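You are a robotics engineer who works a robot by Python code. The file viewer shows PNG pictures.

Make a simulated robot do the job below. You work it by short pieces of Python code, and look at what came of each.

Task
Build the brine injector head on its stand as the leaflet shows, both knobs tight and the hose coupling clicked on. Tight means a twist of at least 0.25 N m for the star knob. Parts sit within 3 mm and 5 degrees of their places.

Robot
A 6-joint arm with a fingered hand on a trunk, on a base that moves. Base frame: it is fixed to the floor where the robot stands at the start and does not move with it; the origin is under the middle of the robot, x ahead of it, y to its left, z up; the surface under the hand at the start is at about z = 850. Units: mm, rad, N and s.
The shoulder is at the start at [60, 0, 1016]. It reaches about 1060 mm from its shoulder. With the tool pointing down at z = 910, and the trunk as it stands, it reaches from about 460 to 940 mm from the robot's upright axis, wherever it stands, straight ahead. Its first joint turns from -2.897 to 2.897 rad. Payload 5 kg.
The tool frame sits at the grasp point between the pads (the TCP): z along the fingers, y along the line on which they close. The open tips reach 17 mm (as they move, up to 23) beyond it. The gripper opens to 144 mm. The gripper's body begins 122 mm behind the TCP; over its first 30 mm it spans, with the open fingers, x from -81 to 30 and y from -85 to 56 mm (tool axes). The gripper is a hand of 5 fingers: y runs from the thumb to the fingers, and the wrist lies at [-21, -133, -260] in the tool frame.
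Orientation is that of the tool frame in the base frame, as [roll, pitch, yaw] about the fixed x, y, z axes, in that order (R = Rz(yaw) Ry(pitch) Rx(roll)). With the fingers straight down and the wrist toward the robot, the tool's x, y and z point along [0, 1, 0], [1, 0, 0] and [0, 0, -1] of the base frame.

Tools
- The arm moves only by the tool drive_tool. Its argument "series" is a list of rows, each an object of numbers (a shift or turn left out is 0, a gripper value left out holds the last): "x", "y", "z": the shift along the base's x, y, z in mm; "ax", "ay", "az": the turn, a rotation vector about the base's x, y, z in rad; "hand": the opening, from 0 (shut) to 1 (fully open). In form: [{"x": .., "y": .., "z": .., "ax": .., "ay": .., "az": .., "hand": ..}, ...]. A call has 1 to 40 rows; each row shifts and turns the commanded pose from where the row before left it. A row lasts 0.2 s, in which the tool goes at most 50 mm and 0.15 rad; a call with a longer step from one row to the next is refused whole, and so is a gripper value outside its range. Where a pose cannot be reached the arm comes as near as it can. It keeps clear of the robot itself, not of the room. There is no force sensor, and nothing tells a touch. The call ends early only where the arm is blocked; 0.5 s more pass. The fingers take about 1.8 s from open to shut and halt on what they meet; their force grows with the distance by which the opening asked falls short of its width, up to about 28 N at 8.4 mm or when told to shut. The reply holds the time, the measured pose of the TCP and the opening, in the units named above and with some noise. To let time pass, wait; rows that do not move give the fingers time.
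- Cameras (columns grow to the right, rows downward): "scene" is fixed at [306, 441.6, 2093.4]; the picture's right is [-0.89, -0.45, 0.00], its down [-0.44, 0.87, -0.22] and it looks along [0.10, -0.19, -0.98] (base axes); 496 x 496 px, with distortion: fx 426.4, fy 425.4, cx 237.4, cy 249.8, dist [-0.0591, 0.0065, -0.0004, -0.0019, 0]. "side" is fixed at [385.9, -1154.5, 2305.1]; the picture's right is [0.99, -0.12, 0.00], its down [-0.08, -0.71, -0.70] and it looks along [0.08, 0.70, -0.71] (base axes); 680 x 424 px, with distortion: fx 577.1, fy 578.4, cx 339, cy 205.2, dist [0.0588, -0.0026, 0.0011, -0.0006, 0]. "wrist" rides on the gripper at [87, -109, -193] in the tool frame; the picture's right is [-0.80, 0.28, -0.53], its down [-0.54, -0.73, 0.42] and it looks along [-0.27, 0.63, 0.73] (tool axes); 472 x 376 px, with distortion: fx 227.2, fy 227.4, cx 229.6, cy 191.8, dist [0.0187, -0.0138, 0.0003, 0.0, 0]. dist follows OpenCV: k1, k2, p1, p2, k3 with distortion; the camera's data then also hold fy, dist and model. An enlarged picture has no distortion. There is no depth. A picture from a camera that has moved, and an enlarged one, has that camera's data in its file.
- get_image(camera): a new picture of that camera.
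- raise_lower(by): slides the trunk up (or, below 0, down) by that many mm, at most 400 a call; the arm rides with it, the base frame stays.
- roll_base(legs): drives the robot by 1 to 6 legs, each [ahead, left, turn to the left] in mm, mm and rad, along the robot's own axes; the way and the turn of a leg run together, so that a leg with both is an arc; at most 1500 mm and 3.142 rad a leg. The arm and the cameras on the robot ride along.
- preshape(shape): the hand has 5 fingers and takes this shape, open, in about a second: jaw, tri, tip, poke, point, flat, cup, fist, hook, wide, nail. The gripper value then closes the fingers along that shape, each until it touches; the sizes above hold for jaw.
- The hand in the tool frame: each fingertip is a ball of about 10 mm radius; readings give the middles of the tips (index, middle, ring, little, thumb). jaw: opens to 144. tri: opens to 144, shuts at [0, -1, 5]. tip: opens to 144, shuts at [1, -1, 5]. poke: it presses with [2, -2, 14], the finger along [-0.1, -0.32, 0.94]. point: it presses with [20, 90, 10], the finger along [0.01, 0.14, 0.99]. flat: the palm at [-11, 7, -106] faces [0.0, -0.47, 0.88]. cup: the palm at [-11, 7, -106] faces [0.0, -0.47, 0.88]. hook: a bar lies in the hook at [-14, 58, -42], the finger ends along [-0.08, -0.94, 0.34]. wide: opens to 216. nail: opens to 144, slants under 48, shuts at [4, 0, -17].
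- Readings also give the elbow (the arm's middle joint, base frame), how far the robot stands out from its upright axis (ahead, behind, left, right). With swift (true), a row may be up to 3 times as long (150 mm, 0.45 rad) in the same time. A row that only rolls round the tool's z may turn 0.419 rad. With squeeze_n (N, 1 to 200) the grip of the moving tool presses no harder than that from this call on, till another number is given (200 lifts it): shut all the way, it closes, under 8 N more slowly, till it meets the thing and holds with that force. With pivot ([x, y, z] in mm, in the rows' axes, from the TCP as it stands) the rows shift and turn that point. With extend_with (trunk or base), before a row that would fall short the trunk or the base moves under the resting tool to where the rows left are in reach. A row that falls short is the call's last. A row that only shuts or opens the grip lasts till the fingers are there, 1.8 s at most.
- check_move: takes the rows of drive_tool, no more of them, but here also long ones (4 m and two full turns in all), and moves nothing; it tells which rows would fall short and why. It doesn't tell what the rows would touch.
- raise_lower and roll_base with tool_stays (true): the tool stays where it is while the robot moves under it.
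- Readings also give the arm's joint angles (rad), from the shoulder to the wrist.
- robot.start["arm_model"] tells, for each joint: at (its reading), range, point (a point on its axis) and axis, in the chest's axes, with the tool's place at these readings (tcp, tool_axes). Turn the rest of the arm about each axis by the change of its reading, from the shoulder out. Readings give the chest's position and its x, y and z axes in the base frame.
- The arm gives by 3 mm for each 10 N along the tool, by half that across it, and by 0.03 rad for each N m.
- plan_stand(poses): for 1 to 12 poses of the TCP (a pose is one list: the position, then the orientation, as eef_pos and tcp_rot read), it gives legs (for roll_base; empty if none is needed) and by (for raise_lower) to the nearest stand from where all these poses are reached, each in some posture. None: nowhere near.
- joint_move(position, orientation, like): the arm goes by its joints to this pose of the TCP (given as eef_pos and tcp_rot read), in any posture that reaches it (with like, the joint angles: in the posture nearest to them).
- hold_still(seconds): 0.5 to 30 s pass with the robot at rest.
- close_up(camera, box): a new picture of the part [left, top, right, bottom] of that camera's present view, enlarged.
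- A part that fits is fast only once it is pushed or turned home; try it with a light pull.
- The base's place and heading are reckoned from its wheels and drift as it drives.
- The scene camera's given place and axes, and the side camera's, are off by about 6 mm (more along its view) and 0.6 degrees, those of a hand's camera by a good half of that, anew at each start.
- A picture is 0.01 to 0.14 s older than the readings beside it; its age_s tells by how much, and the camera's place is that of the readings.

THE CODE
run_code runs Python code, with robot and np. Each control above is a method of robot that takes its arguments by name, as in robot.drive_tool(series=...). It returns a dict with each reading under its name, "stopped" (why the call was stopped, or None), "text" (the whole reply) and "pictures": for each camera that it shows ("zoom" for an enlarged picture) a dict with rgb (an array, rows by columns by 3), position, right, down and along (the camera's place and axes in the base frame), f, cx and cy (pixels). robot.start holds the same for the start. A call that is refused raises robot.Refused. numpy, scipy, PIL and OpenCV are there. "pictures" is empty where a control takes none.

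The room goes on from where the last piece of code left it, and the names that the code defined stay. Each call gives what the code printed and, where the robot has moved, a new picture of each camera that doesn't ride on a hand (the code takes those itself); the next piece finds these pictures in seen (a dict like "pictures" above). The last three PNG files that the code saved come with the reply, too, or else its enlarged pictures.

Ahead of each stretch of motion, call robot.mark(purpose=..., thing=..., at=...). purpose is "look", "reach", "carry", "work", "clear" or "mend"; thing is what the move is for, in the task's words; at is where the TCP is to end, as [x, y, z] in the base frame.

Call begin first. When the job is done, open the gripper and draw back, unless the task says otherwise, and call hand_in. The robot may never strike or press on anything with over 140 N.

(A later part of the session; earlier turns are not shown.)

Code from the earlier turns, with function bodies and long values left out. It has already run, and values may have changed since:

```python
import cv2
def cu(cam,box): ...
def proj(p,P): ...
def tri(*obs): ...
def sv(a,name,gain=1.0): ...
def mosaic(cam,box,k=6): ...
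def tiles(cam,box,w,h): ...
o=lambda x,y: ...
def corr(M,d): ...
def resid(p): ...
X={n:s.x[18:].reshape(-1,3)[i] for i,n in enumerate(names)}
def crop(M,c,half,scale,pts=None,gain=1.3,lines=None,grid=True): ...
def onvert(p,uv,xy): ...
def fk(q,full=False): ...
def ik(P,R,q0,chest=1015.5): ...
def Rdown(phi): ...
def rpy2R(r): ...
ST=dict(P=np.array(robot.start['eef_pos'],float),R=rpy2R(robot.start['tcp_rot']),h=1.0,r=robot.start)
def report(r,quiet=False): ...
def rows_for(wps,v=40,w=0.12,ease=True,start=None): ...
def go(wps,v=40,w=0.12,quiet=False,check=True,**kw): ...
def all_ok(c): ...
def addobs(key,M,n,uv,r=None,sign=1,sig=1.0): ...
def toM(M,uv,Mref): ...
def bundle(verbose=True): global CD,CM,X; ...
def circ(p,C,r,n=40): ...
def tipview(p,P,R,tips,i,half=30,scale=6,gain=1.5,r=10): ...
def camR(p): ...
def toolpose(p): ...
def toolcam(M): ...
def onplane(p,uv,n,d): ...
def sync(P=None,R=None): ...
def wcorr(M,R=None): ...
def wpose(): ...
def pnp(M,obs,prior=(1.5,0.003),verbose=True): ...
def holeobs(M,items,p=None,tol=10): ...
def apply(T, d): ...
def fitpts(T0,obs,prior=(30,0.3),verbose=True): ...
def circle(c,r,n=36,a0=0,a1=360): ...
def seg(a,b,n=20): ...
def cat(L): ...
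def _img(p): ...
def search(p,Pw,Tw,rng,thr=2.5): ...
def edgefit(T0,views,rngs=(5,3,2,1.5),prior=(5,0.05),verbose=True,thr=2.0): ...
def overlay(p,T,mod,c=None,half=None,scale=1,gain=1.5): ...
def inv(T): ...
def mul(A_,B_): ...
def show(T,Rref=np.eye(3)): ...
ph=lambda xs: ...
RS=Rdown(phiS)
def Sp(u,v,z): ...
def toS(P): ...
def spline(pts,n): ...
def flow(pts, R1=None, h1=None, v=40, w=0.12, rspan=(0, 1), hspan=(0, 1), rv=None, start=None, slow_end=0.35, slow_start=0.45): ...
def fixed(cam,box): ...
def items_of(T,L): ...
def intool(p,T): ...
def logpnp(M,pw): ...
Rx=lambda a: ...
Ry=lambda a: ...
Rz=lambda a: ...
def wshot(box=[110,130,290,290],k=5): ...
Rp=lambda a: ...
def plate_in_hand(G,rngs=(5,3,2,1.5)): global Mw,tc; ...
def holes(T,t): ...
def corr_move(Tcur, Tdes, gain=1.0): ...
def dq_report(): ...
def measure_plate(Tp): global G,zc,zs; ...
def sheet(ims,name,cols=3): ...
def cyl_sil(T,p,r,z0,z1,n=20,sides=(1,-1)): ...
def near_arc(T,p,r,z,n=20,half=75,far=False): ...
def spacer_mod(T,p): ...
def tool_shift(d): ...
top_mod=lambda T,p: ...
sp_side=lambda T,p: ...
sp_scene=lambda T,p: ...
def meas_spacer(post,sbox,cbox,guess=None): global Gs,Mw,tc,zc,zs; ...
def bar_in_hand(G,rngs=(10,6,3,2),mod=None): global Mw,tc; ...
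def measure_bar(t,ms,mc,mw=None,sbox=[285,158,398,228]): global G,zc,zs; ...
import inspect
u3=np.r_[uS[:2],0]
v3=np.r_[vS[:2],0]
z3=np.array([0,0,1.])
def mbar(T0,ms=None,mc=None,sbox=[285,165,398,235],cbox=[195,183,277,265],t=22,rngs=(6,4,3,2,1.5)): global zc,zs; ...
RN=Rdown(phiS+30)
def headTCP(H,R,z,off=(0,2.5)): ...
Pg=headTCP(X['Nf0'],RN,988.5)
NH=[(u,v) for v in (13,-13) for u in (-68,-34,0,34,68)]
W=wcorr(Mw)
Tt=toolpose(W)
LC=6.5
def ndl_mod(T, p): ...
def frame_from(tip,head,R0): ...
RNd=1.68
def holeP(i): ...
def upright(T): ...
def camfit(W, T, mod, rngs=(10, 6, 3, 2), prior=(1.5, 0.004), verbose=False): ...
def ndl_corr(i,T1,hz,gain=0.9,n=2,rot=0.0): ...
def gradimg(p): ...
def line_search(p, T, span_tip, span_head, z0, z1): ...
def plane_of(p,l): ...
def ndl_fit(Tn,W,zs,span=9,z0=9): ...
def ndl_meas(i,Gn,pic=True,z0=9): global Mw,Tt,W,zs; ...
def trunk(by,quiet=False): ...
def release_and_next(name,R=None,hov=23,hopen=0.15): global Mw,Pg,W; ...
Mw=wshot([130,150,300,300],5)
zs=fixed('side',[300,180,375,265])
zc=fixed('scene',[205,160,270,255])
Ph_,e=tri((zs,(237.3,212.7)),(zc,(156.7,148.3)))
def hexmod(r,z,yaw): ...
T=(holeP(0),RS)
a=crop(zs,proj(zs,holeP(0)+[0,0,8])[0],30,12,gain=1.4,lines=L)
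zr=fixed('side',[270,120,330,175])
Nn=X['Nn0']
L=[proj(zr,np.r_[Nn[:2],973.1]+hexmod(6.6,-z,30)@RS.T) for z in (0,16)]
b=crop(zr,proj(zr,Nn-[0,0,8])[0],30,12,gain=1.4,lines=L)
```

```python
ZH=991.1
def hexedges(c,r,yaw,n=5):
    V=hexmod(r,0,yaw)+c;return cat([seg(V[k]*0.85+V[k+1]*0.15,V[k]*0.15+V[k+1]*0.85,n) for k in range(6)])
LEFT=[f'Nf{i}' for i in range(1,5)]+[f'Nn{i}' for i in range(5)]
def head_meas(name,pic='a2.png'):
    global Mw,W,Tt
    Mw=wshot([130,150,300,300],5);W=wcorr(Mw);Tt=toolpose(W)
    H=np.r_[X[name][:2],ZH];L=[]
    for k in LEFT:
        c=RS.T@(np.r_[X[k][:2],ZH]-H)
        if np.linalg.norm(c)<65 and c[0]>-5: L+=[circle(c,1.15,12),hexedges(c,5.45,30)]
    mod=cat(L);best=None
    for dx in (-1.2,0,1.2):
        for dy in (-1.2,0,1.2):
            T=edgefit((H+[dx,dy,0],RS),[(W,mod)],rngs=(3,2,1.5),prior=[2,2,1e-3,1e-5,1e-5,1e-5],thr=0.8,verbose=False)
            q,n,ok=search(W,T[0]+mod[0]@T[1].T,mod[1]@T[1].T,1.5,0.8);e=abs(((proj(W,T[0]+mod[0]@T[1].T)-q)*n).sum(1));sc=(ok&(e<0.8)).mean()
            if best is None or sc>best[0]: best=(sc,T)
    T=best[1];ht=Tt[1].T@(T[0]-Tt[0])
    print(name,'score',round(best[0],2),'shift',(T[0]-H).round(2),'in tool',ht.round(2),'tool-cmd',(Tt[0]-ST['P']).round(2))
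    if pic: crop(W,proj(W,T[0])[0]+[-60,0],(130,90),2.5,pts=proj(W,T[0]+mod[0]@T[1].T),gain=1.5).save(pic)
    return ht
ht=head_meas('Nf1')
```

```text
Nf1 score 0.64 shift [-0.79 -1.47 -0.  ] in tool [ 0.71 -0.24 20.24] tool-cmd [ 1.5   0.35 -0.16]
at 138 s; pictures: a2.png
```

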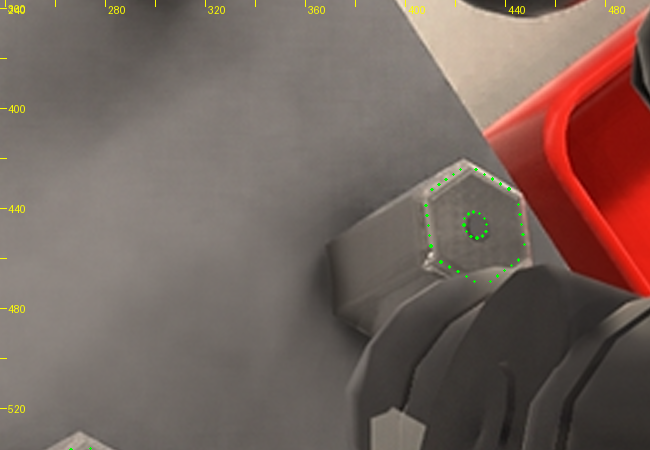

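```python
HG=np.array([0.5,2.1,-2.0]);GN0=(np.array([0.8,1.8,125.5]),inv((np.zeros(3),RN))[1]@RS)
OFF_S=np.array([1.1,0.4,-0.7])
def pick(name,ht):
    d=ht-HG;P1=ST['P']+ST['R']@d
    go([dict(P=P1+6*z3,n=1),dict(P=P1,h=0.12,n=1),dict(h=0,n=1)],squeeze_n=5,quiet=True)
    print('gripped w',ST['r']['width'],[ST['r']['fingertips'][k] for k in (0,1,4)])
    LEFT.remove(name)
def carry(i,R1=None,hz=9,lift=105):
    R1=RN if R1 is None else R1
    robot.mark(purpose='carry',thing='needle',at=list(holeP(i)+[0,0,25]))
    trunk(lift,True)
    P0=ST['P'].copy();s0=toS(P0);tc=-R1@GN0[0]-OFF_S;u,v=NH[i]
    if v>0: mid=[Sp(max(s0[0]-90,175),s0[1]*0.75+8,1018),Sp(115,42,1024)]+([Sp((115+u)/2-10,26,1024)] if u<30 else [])
    else: mid=[Sp(max(s0[0]-80,190),s0[1]*0.6,1030),Sp(135,0,1053),Sp(95,-11,1052)]+([Sp((95+u)/2-12,-13,1036)] if u<30 else [])
    pts=[P0+[0,0,14],P0+[0,0,32]-6*u3]+[m+tc for m in mid]+[holeP(i)+[0,0,hz+11]+tc+2*u3,holeP(i)+[0,0,hz]+tc]
    go(flow(pts,R1,v=42,rspan=(0.2,0.8)),squeeze_n=5,quiet=True)
pick('Nf1',ht);carry(1)
T1=ndl_meas(1,GN0)
```

```text
gripped w 3.0 [[11.9, 10.2, 6.2], [-12.9, 12.4, 5.5], [0.9, -11.9, 4.4]]
edgefit n [(185, 210)] med 0.13 d [-0.96 -2.09  0.68 -1.99  0.64 -0.24] sd [0.08 0.06 0.27 2.24 1.84 0.77]
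edgefit n [(119, 120), (100, 100)] med 0.25 d [-0.1  -0.34 -1.36 -7.56  1.83 -0.  ] sd [0.07 0.06 0.16 0.91 1.11 0.1 ]
tip-hole uvz [-7.91  1.57  9.33] tilt u,v deg [-3.69 -0.56] tool-cmd [2.58 1.1  0.98] G [ -6.61  -2.49 126.82] head [ 0.42  2.95 -0.87]
at 144 s; pictures: scene, side, a1.png
```

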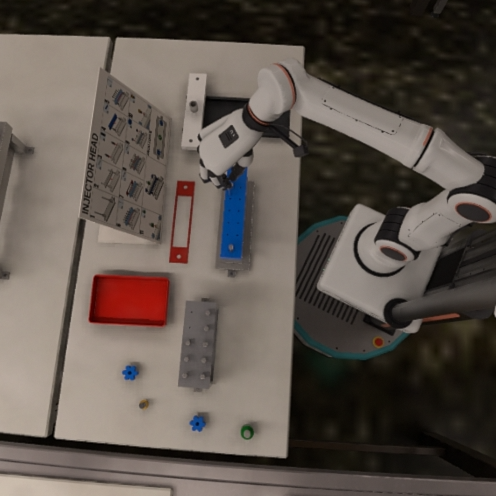

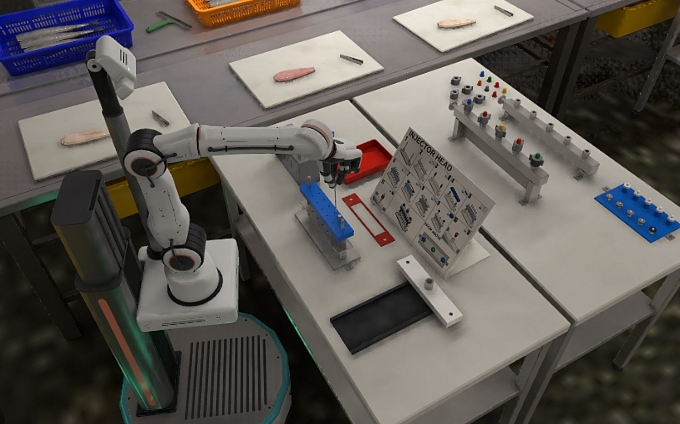

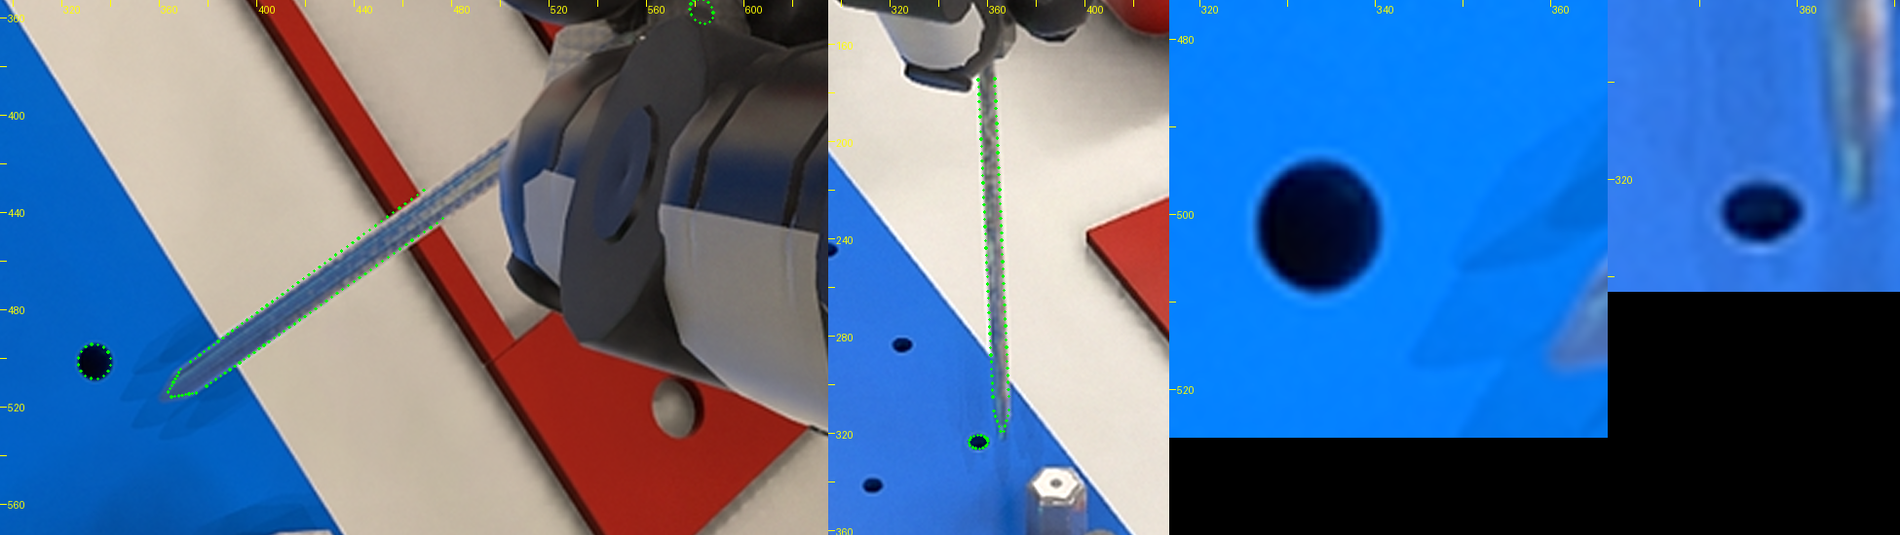

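```python
LN=129.0
def align(i,T1,hz=3.0,tol=1.0,tries=3):
    for k in range(tries+1):
        d=T1[0]-holeP(i);e=np.hypot(d[0],d[1]);tilt=np.degrees(np.arccos(-T1[1][2,2]))
        if e<tol and tilt<1.3: return T1,True
        if k==tries: break
        big=e>2.5
        a=ndl_corr(i,T1,min(hz,max(d[2],2.5)),gain=0.9 if big else 0.7,n=3 if tilt>2 else 2,rot=0.9 if tilt>0.8 else 0)
        Gn=mul(inv(Tt),T1);go([a],squeeze_n=5,quiet=True)
        T1=ndl_meas(i,Gn)
    return T1,False
def dip(i,T1):
    Gn=mul(inv(Tt),T1);h0=T1[0][2]-holeP(i)[2]
    trunk(-(h0+4.0),True);T2=ndl_meas(i,Gn,z0=12)
    d=T2[0]-holeP(i);slip=np.linalg.norm(mul(inv(Tt),T2)[0]-Gn[0])
    ok=np.hypot(d[0],d[1])<1.25 and d[2]<-2.3
    print('dip ok',ok,'slip',round(slip,2));return T2,ok
T1,ok=align(1,T1)
if ok: T1,ok=dip(1,T1)
```

```text
edgefit n [(189, 210)] med 0.1 d [ 0.55 -0.34  0.11 -0.86 -0.73  1.77] sd [0.09 0.08 0.28 2.13 1.66 0.74]
edgefit n [(120, 120), (100, 100)] med 0.26 d [-0.01 -0.32 -0.95 -6.63 -0.12  0.  ] sd [0.06 0.04 0.12 0.7  0.86 0.1 ]
tip-hole uvz [ 0.56 -3.15  2.86] tilt u,v deg [ 0.25 -0.69] tool-cmd [1.23 0.78 1.82] G [ -4.13  -3.4  127.86] head [ 0.39  2.34 -0.94]
edgefit n [(188, 210)] med 0.12 d [ 0.27 -1.25  0.23 -0.15  1.35  0.49] sd [0.08 0.07 0.26 2.05 1.74 0.72]
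edgefit n [(118, 120), (100, 100)] med 0.25 d [-0.28 -0.19 -0.63 -3.35  1.8   0.  ] sd [0.06 0.04 0.14 0.76 0.88 0.1 ]
tip-hole uvz [ 0.48 -0.32  1.52] tilt u,v deg [ 0.27 -0.07] tool-cmd [-0.08  0.4   1.11] G [ -4.75  -1.87 128.52] head [ 0.57  2.39 -0.3 ]
edgefit n [(189, 210)] med 0.13 d [-0.6  -0.82  0.55  0.44  1.23 -0.32] sd [0.09 0.08 0.28 2.08 1.74 0.72]
edgefit n [(118, 120), (100, 100)] med 0.21 d [-0.07 -0.23 -0.02 -4.89  1.24  0.  ] sd [0.06 0.04 0.14 0.83 0.85 0.1 ]
tip-hole uvz [ 0.71 -0.2  -3.02] tilt u,v deg [ 0.26 -0.04] tool-cmd [-0.2   0.57  2.1 ] G [ -4.86  -1.78 128.53] head [ 0.57  2.5  -0.28]
dip ok True slip 0.14
at 147 s; pictures: scene, side, a1.png
```

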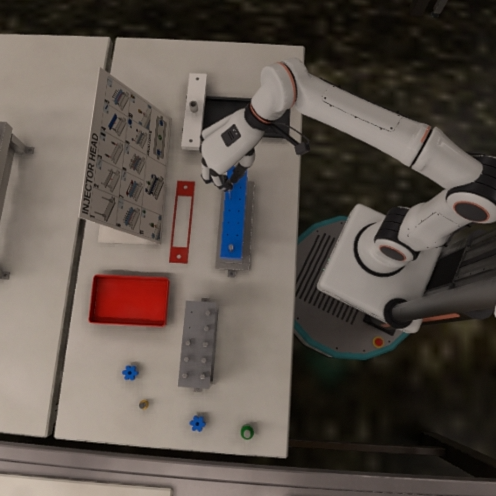

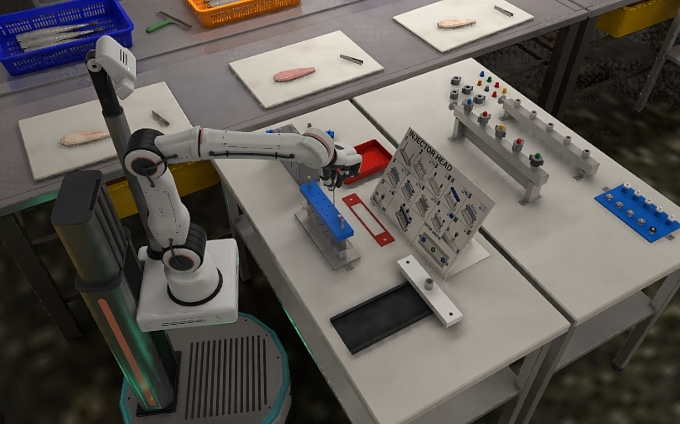

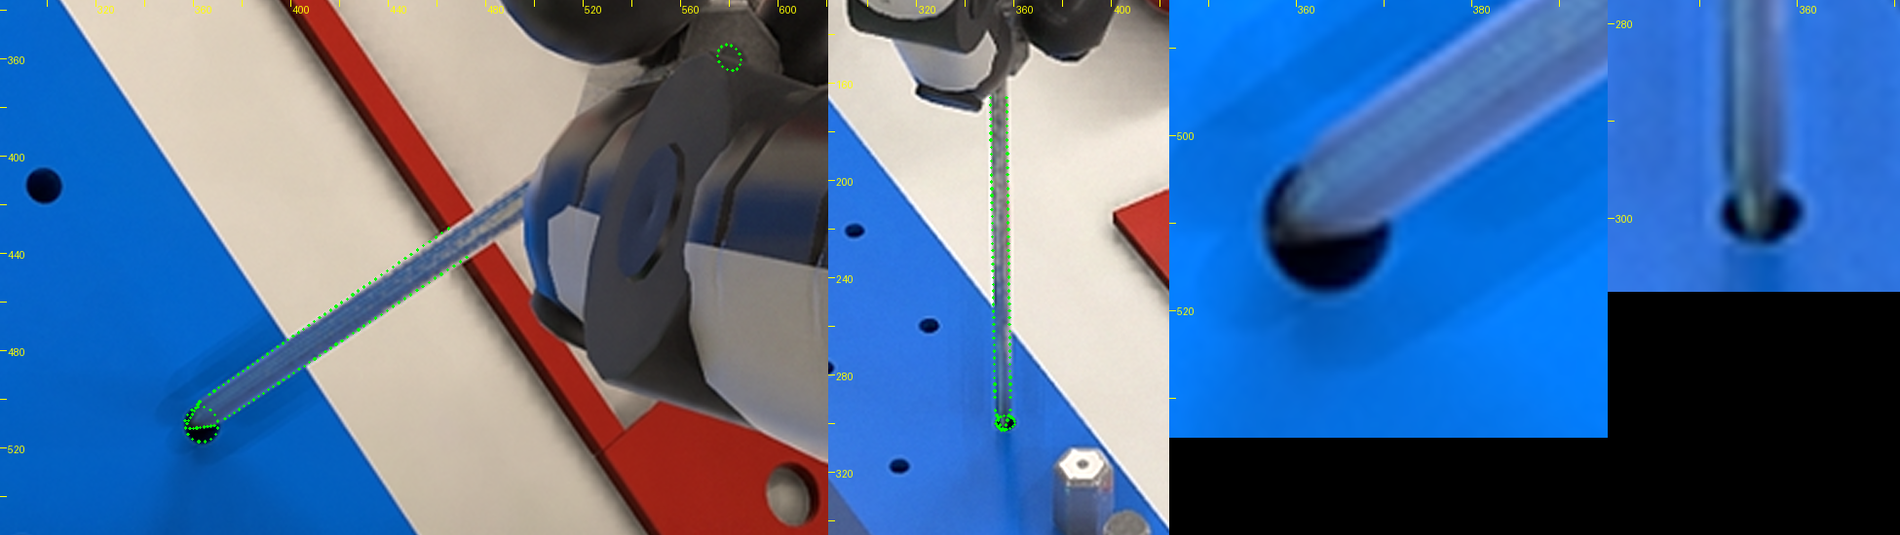

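```python
def insert(i,T1,above=10):
    trunk(holeP(i)[2]+above-(T1[0][2]+111),True)
    print('inserted; tips',[ST['r']['fingertips'][k] for k in (0,1,4)],'err',(ST['mP']-ST['P']).round(1))
def inhand(pic='a2.png'):
    global W,zs,Tt,Mw
    Mw=wshot([110,160,260,320],5);W=wcorr(Mw);Tt=toolpose(W);Tn=mul(Tt,GN0)
    ref=robot.get_image(camera='side')['pictures']['side'];uv=proj(ref,np.array([Tn[0]-[0,0,25],Tn[0]+[0,0,135]]))
    c=uv.mean(0);zs=corr(cu('side',[int(c[0]-56),int(c[1]-35),int(c[0]+57),int(c[1]+35)]),CD['si'])
    T1=ndl_fit(Tn,W,zs,span=11);G=mul(inv(Tt),T1);zz=T1[1][:,2]
    print('in hand tip',G[0].round(2),'head',(G[0]-LN*G[1][:,2]).round(2),'tilt u,v',np.degrees([zz@u3,zz@v3]).round(2),'tip z',T1[0][2].round(1))
    def ov(p,sc,half):
        Pm,_=ndl_mod(T1,p);return crop(p,proj(p,T1[0]+[0,0,half[2]])[0],half[:2],sc,pts=proj(p,T1[0]+Pm@T1[1].T),gain=1.5)
    if pic: sheet([ov(W,2,(170,110,70)),ov(zs,2,(70,110,50))],pic)
    return G
def carry(i,G,R1=None,hz=6):
    R1=RN if R1 is None else R1
    R1=upright((0,R1@G[1]))@R1
    P0=ST['P'].copy();s0=toS(P0);tc=-R1@G[0]-OFF_S;u,v=NH[i]
    if v>0: mid=[Sp(max(s0[0]-90,175),s0[1]*0.75+8,1016),Sp(115,42,1022)]+([Sp((115+u)/2-10,26,1022)] if u<30 else [])
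    else: mid=[Sp(max(s0[0]-80,190),s0[1]*0.6,1030),Sp(135,0,1053),Sp(95,-11,1052)]+([Sp((95+u)/2-12,-13,1036)] if u<30 else [])
    pts=[P0+[0,0,14]-4*u3]+[m+tc for m in mid]+[holeP(i)+[0,0,hz+11]+tc+2*u3,holeP(i)+[0,0,hz]+tc]
    go(flow(pts,R1,v=42,rspan=(0.1,0.7)),squeeze_n=5,quiet=True)
def fetch(name,i):
    release_and_next(name)
    ht=head_meas(name,'a3.png');assert np.hypot(*(ht-HG)[:2])<4 and 16<ht[2]<25
    pick(name,ht)
    robot.mark(purpose='carry',thing='needle',at=list(holeP(i)+[0,0,25]))
    trunk(118,True)
    return inhand()
insert(1,T1)
G=fetch('Nf2',2)
```

```text
inserted; tips [[13.2, 8.8, 5.7], [-12.6, 10.4, 4.7], [0.2, -10.8, 3.9]] err [ 0.4 -1.5  1.6]
check: every row is in reach
fingertips at the last pose, as now bent (base frame): [[431.0, 521.0, 1007.0], [452.0, 505.0, 1007.0], [454.0, 470.0, 1093.0], [466.0, 459.0, 1103.0], [420.0, 485.0, 1009.0]]
t 153.2 stopped None P [ 430.2  499.4 1011.2] err [-0.23 -0.76 -0.3 ] rot err mrad [-5.66  1.8  -3.16] w 21.6
  tips [[12.1, 20.6, 6.1], [-12.7, 21.1, 5.7], [-34.9, -10.1, -79.1], [-52.9, -11.9, -87.8], [-0.5, -22.0, 3.5]] q [-0.892, 0.106, 0.0, 1.529, -0.25, 1.011, -0.305] chest [0.6, 2.0, 913.3]
Nf2 score 0.68 shift [-1.28 -1.09 -0.  ] in tool [-0.18  2.29 21.28] tool-cmd [-1.22 -0.66  0.89]
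gripped w 3.6 [[12.9, 10.9, 6.1], [-12.3, 11.9, 5.3], [0.3, -12.0, 4.4]]
edgefit n [(112, 120), (100, 100)] med 0.25 d [-0.11  0.32  0.11  5.96  0.2  -0.  ] sd [0.09 0.06 0.17 1.14 1.36 0.1 ]
in hand tip [  1.55  -2.98 125.39] head [-0.23  2.58 -3.48] tilt u,v [-0.69 -2.56] tip z 981.3
at 157 s; pictures: scene, side, a3.png, a2.png
```

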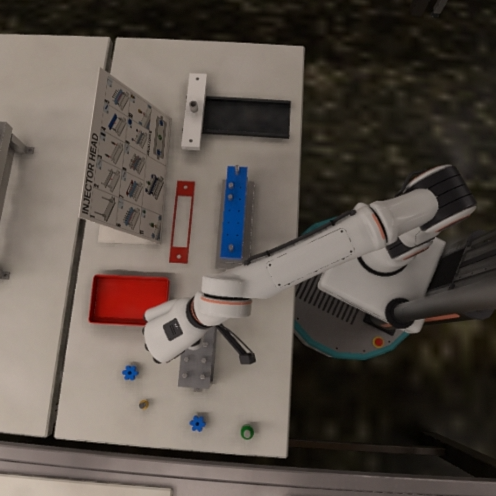

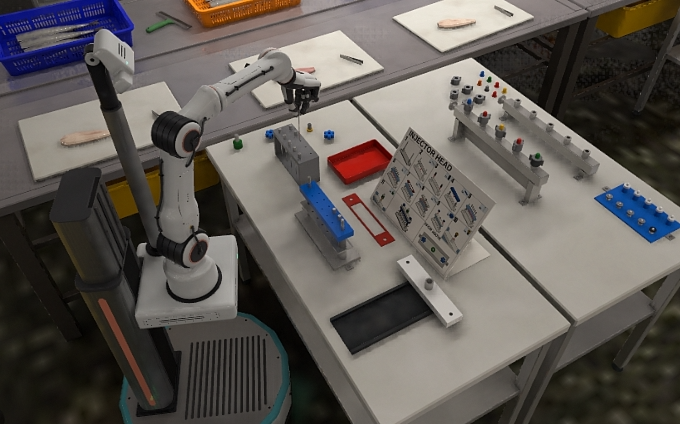

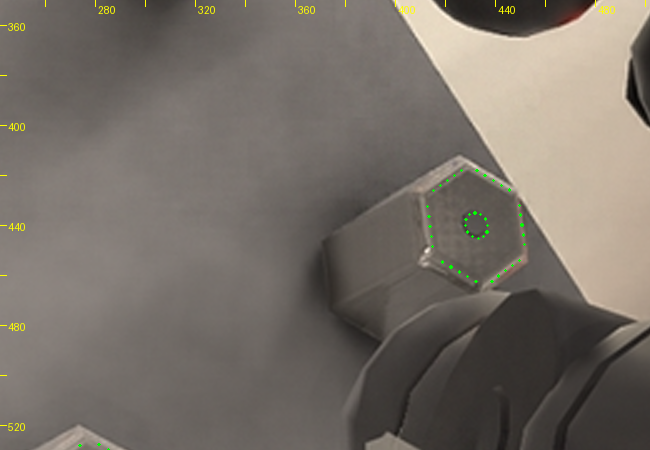

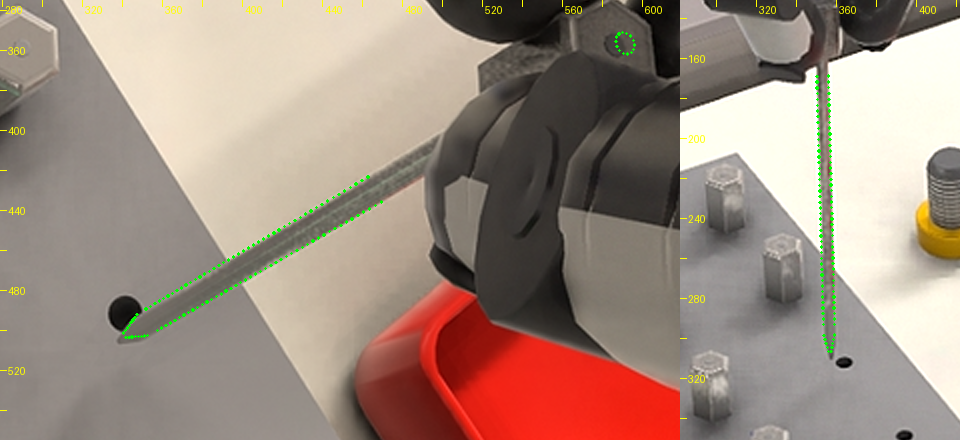

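```python
def place(i,G,R1=None):
    carry(i,G,R1);T1=ndl_meas(i,G)
    T1,ok=align(i,T1)
    if ok: T1,ok=dip(i,T1)
    return T1,ok
T1,ok=place(2,G)
```

```text
edgefit n [(174, 186)] med 0.09 d [-0.19 -1.87 -1.03 -1.69  0.05  0.94] sd [0.12 0.07 0.33 2.56 1.57 0.98]
edgefit n [(120, 120), (100, 100)] med 0.25 d [-0.26 -0.4  -1.41 -8.17  4.15 -0.  ] sd [0.07 0.05 0.14 0.96 1.03 0.1 ]
tip-hole uvz [-2.36 -1.08  6.08] tilt u,v deg [-0.72 -0.41] tool-cmd [ 1.39 -0.97  0.78] G [  1.57  -4.54 126.73] head [ 0.28  2.93 -2.05]
edgefit n [(176, 186)] med 0.09 d [-0.23 -0.97 -0.19 -0.02  0.21 -0.44] sd [0.11 0.07 0.31 2.36 1.56 0.91]
edgefit n [(115, 120), (100, 100)] med 0.24 d [-0.27  0.03 -0.32 -1.16  5.38  0.  ] sd [0.05 0.04 0.12 0.62 0.84 0.1 ]
tip-hole uvz [0.08 3.74 2.16] tilt u,v deg [-0.06  2.28] tool-cmd [ 0.85 -0.98  0.27] G [ -0.52   0.58 127.31] head [ 0.79  2.17 -1.67]
edgefit n [(179, 186)] med 0.08 d [-1.05  0.16  0.26  0.8   0.77  0.21] sd [0.11 0.07 0.31 2.46 1.61 0.89]
edgefit n [(117, 120), (100, 100)] med 0.26 d [-0.32 -0.18  0.15 -3.82  4.63  0.  ] sd [0.06 0.05 0.14 0.83 0.85 0.1 ]
tip-hole uvz [1.39 0.67 2.56] tilt u,v deg [0.53 0.64] tool-cmd [ 0.2  -0.83  0.14] G [ -0.15   0.63 127.17] head [ 0.64  2.01 -1.82]
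edgefit n [(179, 186)] med 0.09 d [-1.47 -1.2   0.03  0.13  1.63 -0.71] sd [0.1  0.07 0.31 2.47 1.68 0.86]
edgefit n [(116, 120), (100, 100)] med 0.27 d [-0.29 -0.26 -0.08 -5.6   5.25  0.  ] sd [0.06 0.05 0.13 0.93 0.84 0.1 ]
tip-hole uvz [0.31 0.61 1.94] tilt u,v deg [-0.02 -0.19] tool-cmd [ 1.04 -0.44 -0.38] G [ -0.13   0.74 127.25] head [ 0.62  2.06 -1.74]
edgefit n [(180, 186)] med 0.07 d [-0.05 -1.09  0.06 -0.55  1.17  0.07] sd [0.1  0.07 0.31 2.41 1.65 0.84]
edgefit n [(116, 120), (100, 100)] med 0.29 d [-0.22 -0.36 -0.03 -7.05  2.07  0.  ] sd [0.06 0.05 0.14 0.9  0.89 0.1 ]
tip-hole uvz [-0.04  0.35 -3.71] tilt u,v deg [-0.16 -0.2 ] tool-cmd [ 0.8  -0.59 -0.06] G [ -0.24   0.75 127.28] head [ 0.62  2.12 -1.71]
dip ok True slip 0.12
at 163 s; pictures: scene, side, a1.png
```

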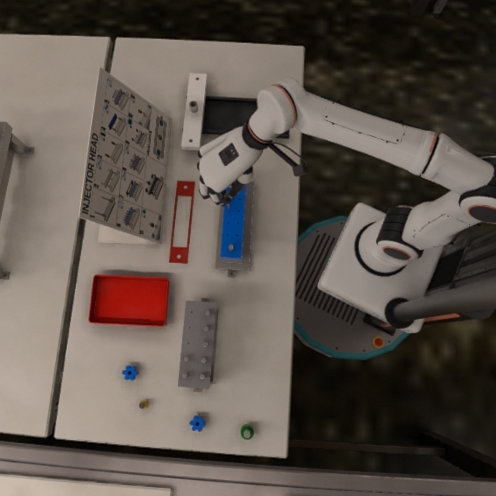

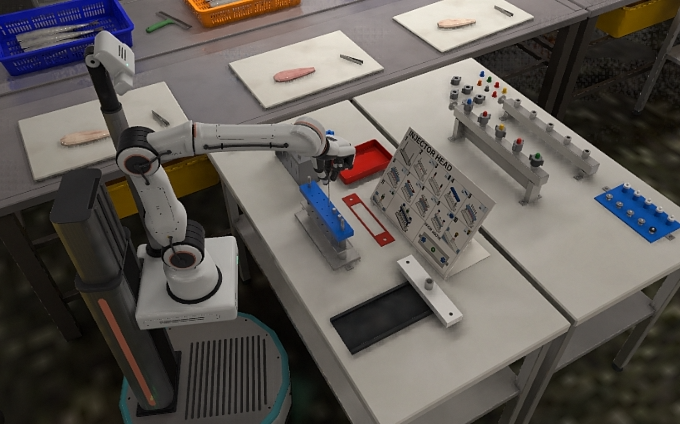

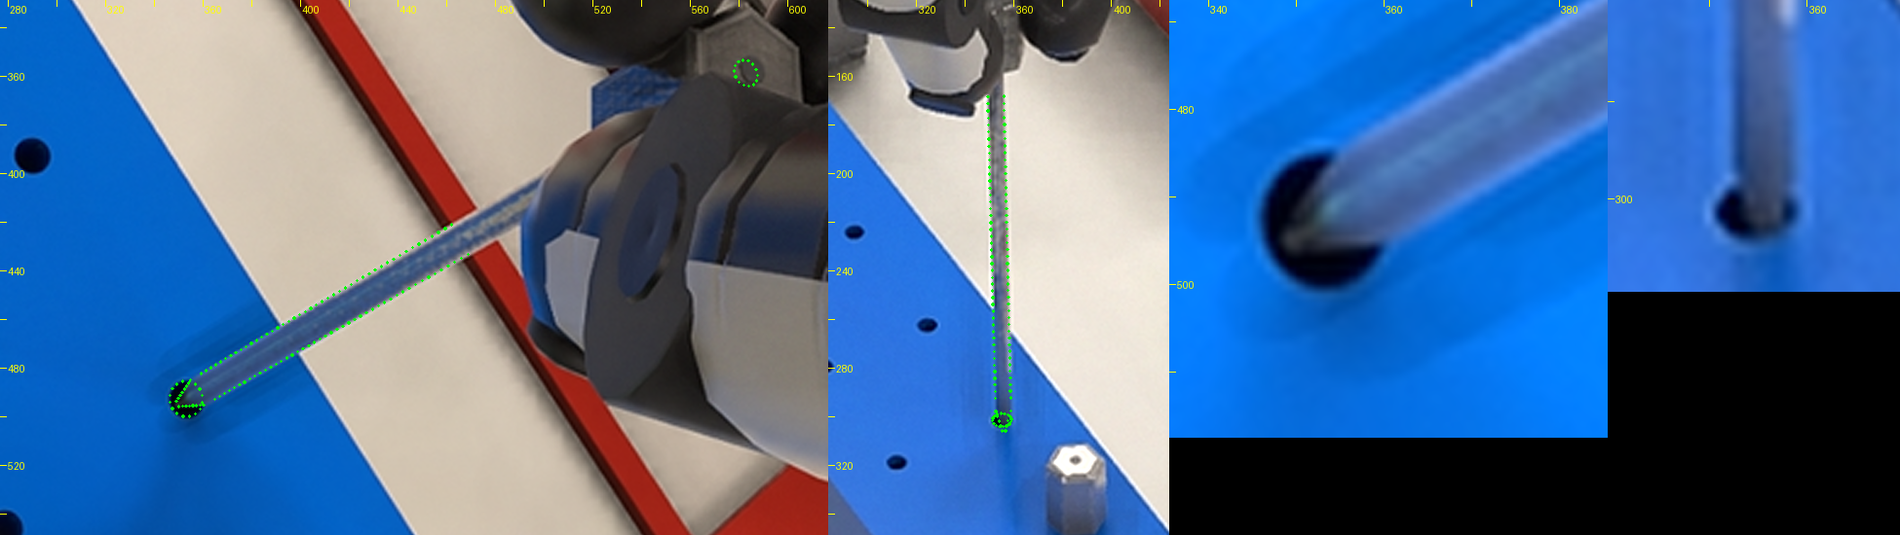

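```python
import re
for fn in (carry,align):
    exec(inspect.getsource(fn).replace('squeeze_n=5,',''),globals())
insert(2,T1)
G=fetch('Nf3',3)
```

```text
inserted; tips [[12.5, 10.2, 5.6], [-12.0, 11.4, 5.7], [0.3, -12.0, 4.4]] err [ 2.  -1.2  0.4]
check: every row is in reach
fingertips at the last pose, as now bent (base frame): [[416.0, 557.0, 1006.0], [436.0, 542.0, 1006.0], [438.0, 506.0, 1090.0], [451.0, 495.0, 1102.0], [405.0, 521.0, 1007.0]]
t 169.1 stopped None P [ 419.3  535.3 1010.4] err [ 4.3  -1.96 -1.1 ] rot err mrad [-5.89 -1.79 -3.16] w 21.5
  tips [[13.0, 21.3, 5.2], [-11.8, 21.4, 5.3], [-35.0, -9.8, -77.1], [-52.3, -11.6, -87.7], [-0.3, -22.0, 3.8]] q [-0.956, 0.168, 0.0, 1.492, -0.297, 0.979, -0.208] chest [1.0, 1.2, 926.7]
Nf3 score 0.77 shift [-0.94 -1.41 -0.  ] in tool [ 3.44 -0.45 18.24] tool-cmd [ 3.57 -1.05 -2.15]
gripped w 0.1 [[11.1, 9.6, 5.6], [-12.0, 11.5, 5.8], [1.4, -11.4, 5.1]]
edgefit n [(118, 120), (100, 100)] med 0.27 d [-0.13  0.09 -0.46  0.67  2.71 -0.  ] sd [0.08 0.06 0.21 0.98 1.45 0.1 ]
in hand tip [ -4.16   4.48 125.96] head [-0.03  3.67 -2.97] tilt u,v [-1.59  1.16] tip z 981.7
at 173 s; pictures: scene, side, a3.png, a2.png
```

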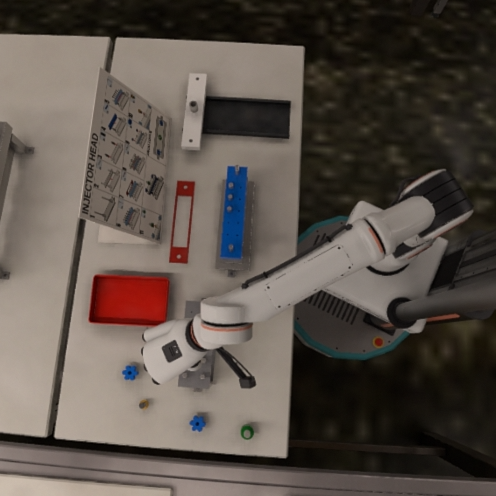

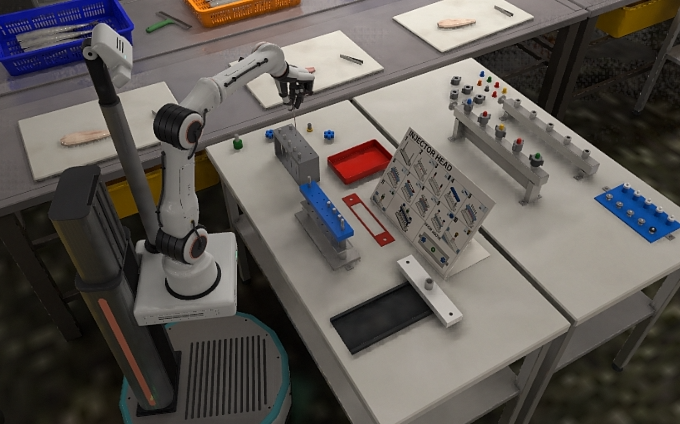

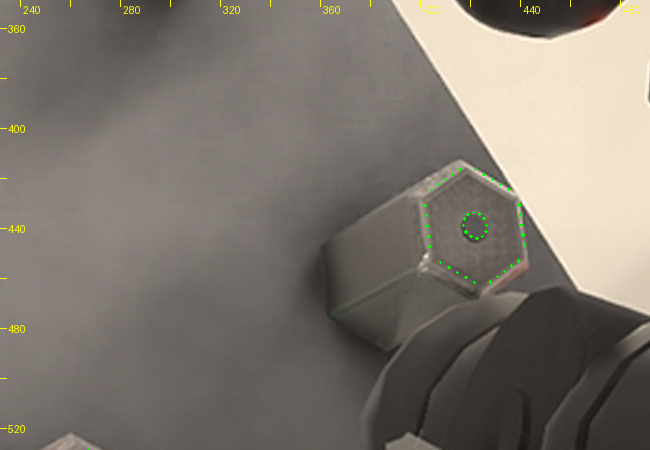

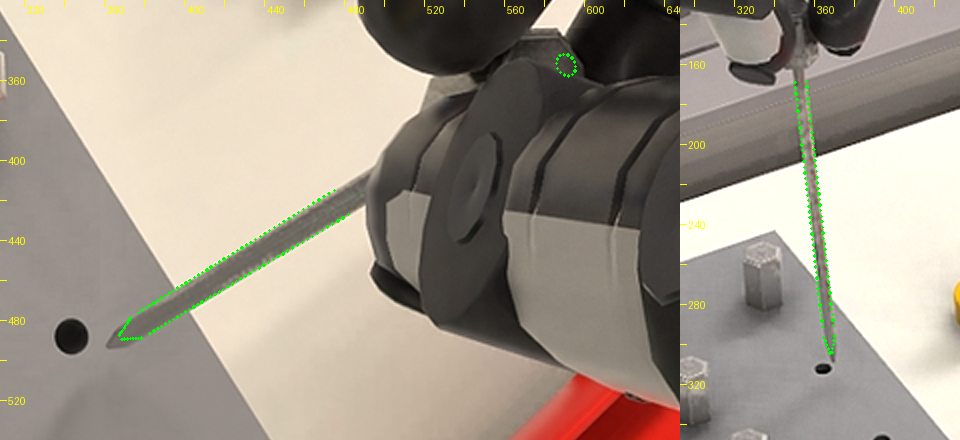

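```python
def fitscore(T,views,tol=0.8):
    s=[]
    for p,mod in views:
        Pm,Tm=mod(T,p) if callable(mod) else mod;Pw=T[0]+Pm@T[1].T
        q,n,ok=search(p,Pw,Tm@T[1].T,1.5,1.0);e=abs(((proj(p,Pw)-q)*n).sum(1));s.append(ok&(e<tol))
    return s
def tip_along(p,T,span=9):
    # where the needle ends along its own line, in mm from T's origin: step in the contrast between the shaft's middle and its surroundings
    zs_=np.arange(-span-6,span+6,0.2);Pw=T[0]+zs_[:,None]*T[1][:,2];uv=proj(p,Pw);t=uv[-1]-uv[0];t/=np.linalg.norm(t);n=np.array([-t[1],t[0]])
    k=p['f']/((T[0]-p['position'])@p['along']);im=np.asarray(p['rgb'],'float32');off=np.linspace(-2.6,2.6,27)
    Q=(uv[:,None]+n*off[None,:,None]*k).astype('float32');S=cv2.remap(im,Q[...,0],Q[...,1],cv2.INTER_CUBIC,borderMode=cv2.BORDER_REPLICATE)
    g=np.linalg.norm(np.gradient(S,axis=1),axis=2);best=[]
    for z in np.arange(-span,span,0.2):
        zz=np.linspace(z-LC-3,z-0.3,30);r=np.clip(0.3+(z-zz)/LC*(RNd-0.3),0,RNd);iz=(zz-zs_[0])/0.2
        v=[cv2.remap(np.sqrt(g).astype('float32'),((sg*r+2.6)/0.2).astype('float32')[None],iz.astype('float32')[None],cv2.INTER_LINEAR).mean() for sg in (1,-1)]
        best.append((min(v)+0.5*max(v),z))
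    return max(best)[1]
def ndl_fit(Tn,W,zs,span=9,z0=9):
    pl=[plane_of(W,line_search(W,Tn,span,span*0.55,z0,LN-52)),plane_of(zs,line_search(zs,Tn,span,4,z0,LN-28))]
    pt=lambda z:np.linalg.solve(np.array([pl[0][0],pl[1][0],[0,0,1.]]),[pl[0][1],pl[1][1],z])
    Tc=frame_from(pt(Tn[0][2]),pt(Tn[0][2]+LN),Tn[1])
    if z0<10:
        dz=tip_along(W,Tc,7);print('dz',round(dz,1),end=' ');Tc=(Tc[0]+dz*Tc[1][:,2],Tc[1])
    return edgefit(Tc,[(W,ndl_mod),(zs,ndl_mod)],rngs=(3,2,1.5),prior=[1,1,0.5,.01,.01,1e-4],thr=1.0,verbose=False)
G=inhand()
a=mosaic('wrist',[190,200,260,255],6);b=fixed('side',[280,85,320,125])
sheet([crop(a,np.array(a['rgb'].shape[1::-1])/2,np.array(a['rgb'].shape[1::-1])/2,2,gain=2.2),crop(b,np.array(b['rgb'].shape[1::-1])/2,np.array(b['rgb'].shape[1::-1])/2,3,gain=1.8)],'a1.png')
print(ST['r']['fingertips'],ST['r']['width'])
```

```text
dz 6.8 in hand tip [ -4.59   4.77 132.63] head [0.1  3.32 3.72] tilt u,v [-1.67  1.54] tip z 975.0
[[11.1, 9.6, 5.6], [-12.1, 11.2, 6.2], [-35.8, -9.3, -87.3], [-51.5, -10.4, -96.3], [1.4, -11.4, 5.1]] 0.1
at 173 s; pictures: a2.png, a1.png
```

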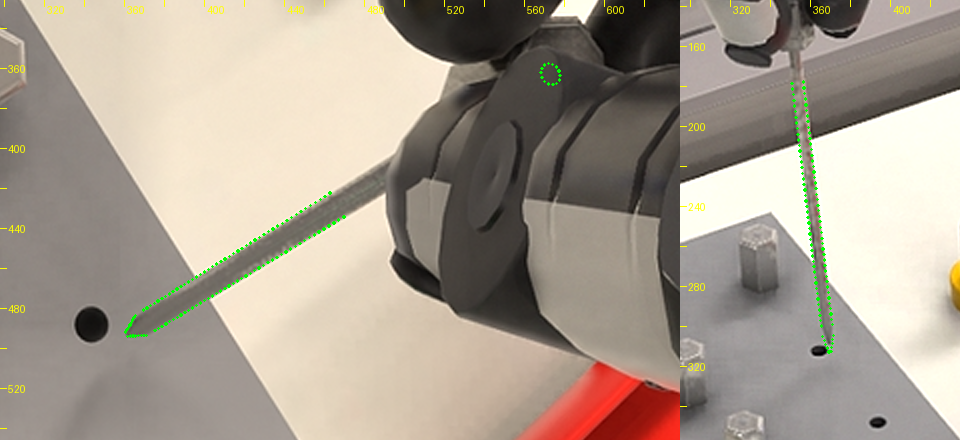

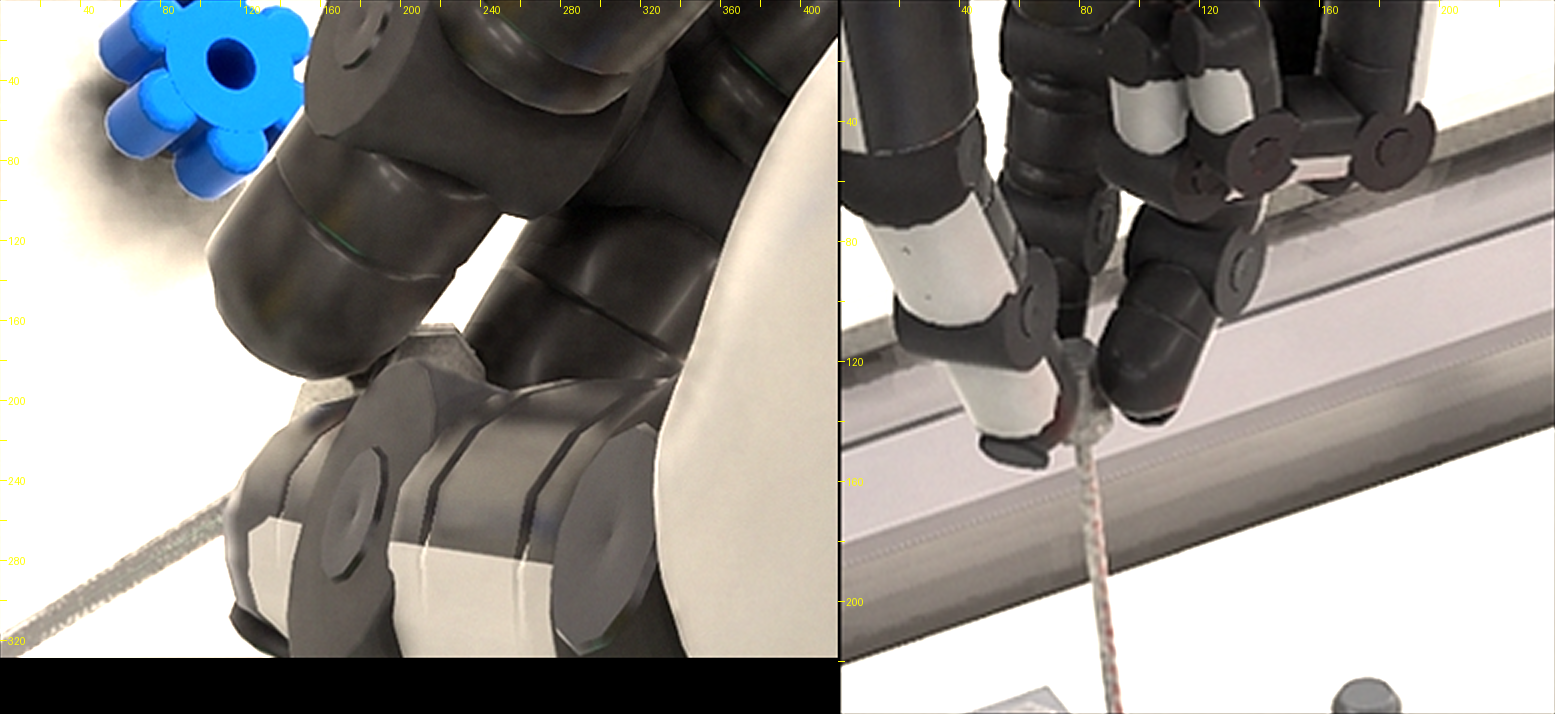

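```python
tp,e=tri((W,(361.5,494.7)),(zs,(369.8,310.5)));print(tp,e,Tt[1].T@(tp-Tt[0]))
G=(Tt[1].T@(tp-Tt[0]),G[1])
T1,ok=place(3,G)
```

```text
[419.   534.46 977.03] [0.4886063158009845, 0.4886063158010864] [ -4.73   4.13 130.59]
edgefit n [(162, 162)] med 0.05 d [ 0.15 -1.84 -0.67 -0.26  0.47 -0.64] sd [0.11 0.07 0.37 2.78 1.94 0.92]
dz 0.2 tip-hole uvz [-1.74 -1.8   5.67] tilt u,v deg [-0.08 -1.38] tool-cmd [ 3.48 -0.6  -0.93] G [ -3.02   0.31 130.79] head [0.46 2.38 1.85]
edgefit n [(160, 162)] med 0.05 d [ 0.4   0.55  0.72  0.29 -0.74  1.25] sd [0.12 0.07 0.37 2.76 1.93 0.98]
dz 1.2 tip-hole uvz [-0.01 -2.    2.45] tilt u,v deg [-0.47 -0.62] tool-cmd [ 2.04 -0.26 -1.45] G [ -3.08   0.39 130.74] head [0.5  2.98 1.82]
edgefit n [(161, 162)] med 0.05 d [-0.09 -0.09  0.09  0.47 -0.09  0.53] sd [0.12 0.08 0.37 2.74 1.92 0.96]
dz 0.4 tip-hole uvz [-0.53 -0.96  3.93] tilt u,v deg [-0.48 -0.57] tool-cmd [ 1.93 -0.97 -0.23] G [ -3.05   0.28 130.53] head [0.65 2.94 1.62]
edgefit n [(161, 162)] med 0.05 d [ 0.4  -1.8   0.54  0.59 -0.42  0.35] sd [0.11 0.07 0.36 2.74 1.93 0.96]
dz 0.6 tip-hole uvz [ 0.26 -0.47  2.31] tilt u,v deg [-0.22 -0.39] tool-cmd [ 1.63 -0.77 -0.75] G [ -3.     0.37 130.71] head [0.43 2.37 1.77]
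edgefit n [(160, 162)] med 0.06 d [-0.95 -1.37 -0.54  0.19  0.18 -0.44] sd [0.12 0.08 0.38 2.76 1.9  0.96]
tip-hole uvz [ 0.71 -0.78 -4.83] tilt u,v deg [-0.05 -0.43] tool-cmd [ 1.25 -0.65 -0.94] G [ -2.89   0.44 131.34] head [0.21 2.36 2.4 ]
dip ok True slip 0.65
at 179 s; pictures: scene, side, a1.png
```

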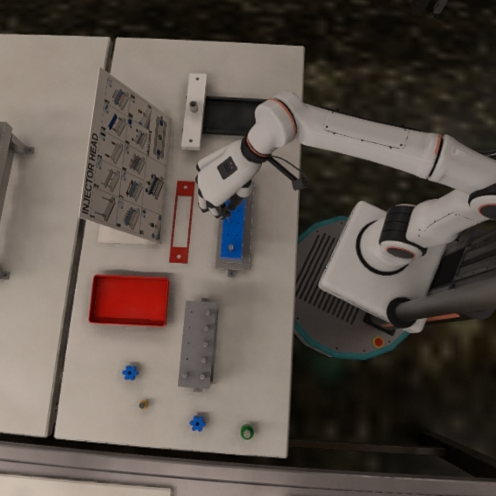

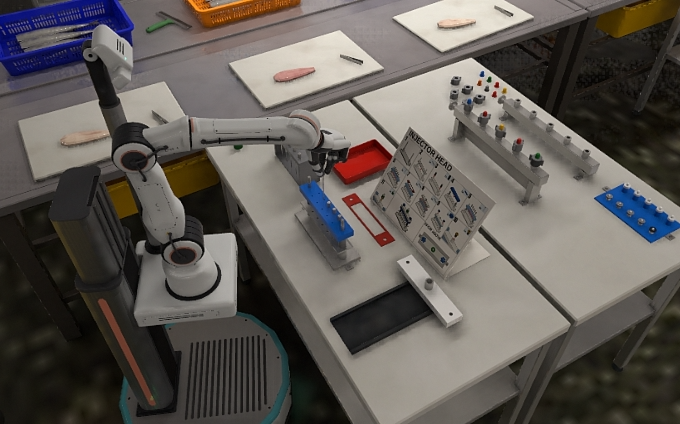

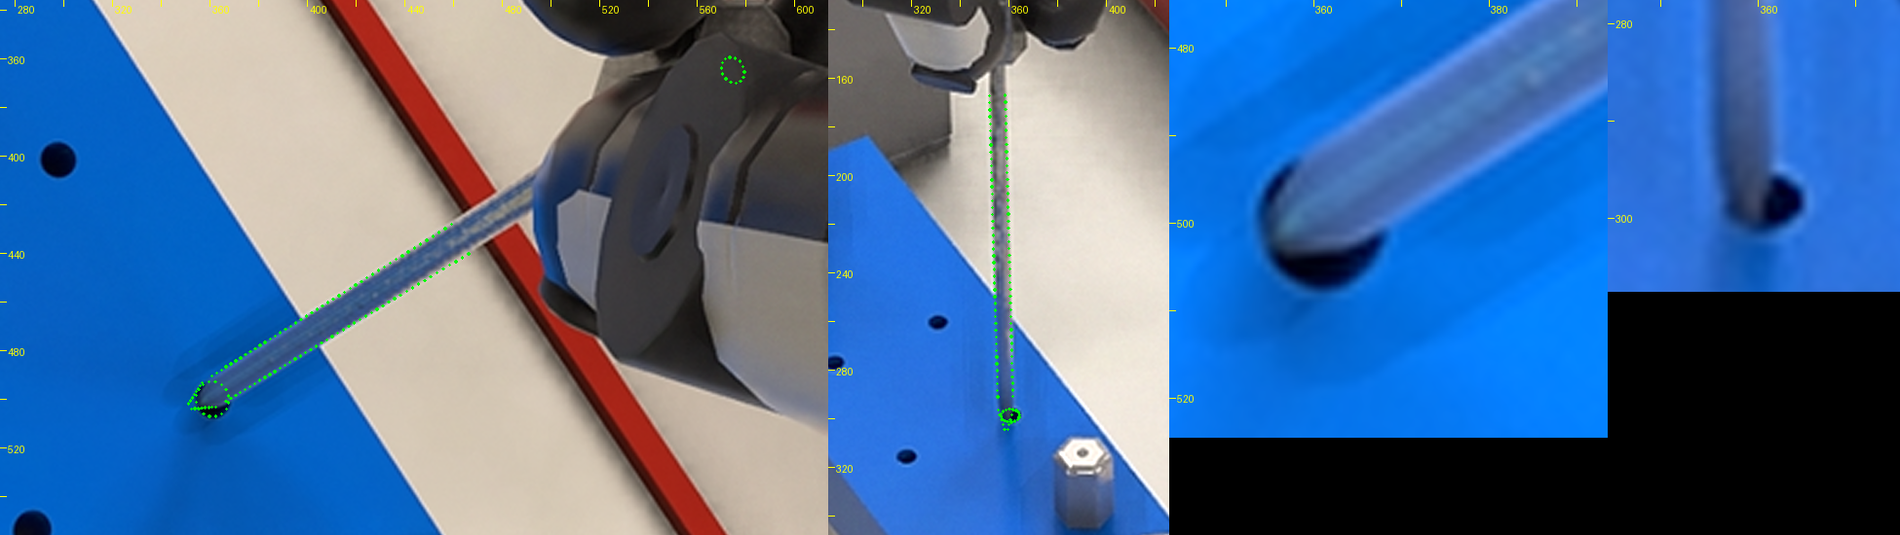

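```python
OFF_S=np.array([1.6,-0.6,-0.4])
insert(3,T1)
G=fetch('Nf4',4)
```

```text
inserted; tips [[11.7, 10.1, 5.0], [-12.1, 11.2, 6.2], [1.0, -11.4, 4.8]] err [ 2.4 -1.7  1.3]
check: every row is in reach
fingertips at the last pose, as now bent (base frame): [[401.0, 593.0, 1005.0], [421.0, 578.0, 1005.0], [425.0, 544.0, 1092.0], [437.0, 532.0, 1100.0], [390.0, 557.0, 1006.0]]
t 184.9 stopped None P [ 402.4  571.7 1007.4] err [ 3.06 -2.29 -4.1 ] rot err mrad [-3.83  4.19 -5.15] w 20.8
  tips [[12.0, 20.3, 6.3], [-12.0, 20.8, 5.3], [-35.6, -10.6, -79.7], [-51.3, -12.3, -88.4], [-0.5, -22.0, 3.7]] q [-1.018, 0.23, 0.0, 1.456, -0.335, 0.956, -0.115] chest [0.4, 2.2, 942.3]
Nf4 score 0.79 shift [-1.01 -0.98 -0.  ] in tool [ 2.97  1.45 17.31] tool-cmd [ 2.06 -1.85 -3.08]
gripped w 5.7 [[11.4, 11.0, 4.5], [-12.5, 11.1, 4.7], [0.4, -13.2, 3.2]]
dz 3.6 in hand tip [ -5.1   -1.28 128.94] head [0.42 1.43 0.08] tilt u,v [-2.78 -0.03] tip z 978.0
at 189 s; pictures: scene, side, a3.png, a2.png
```

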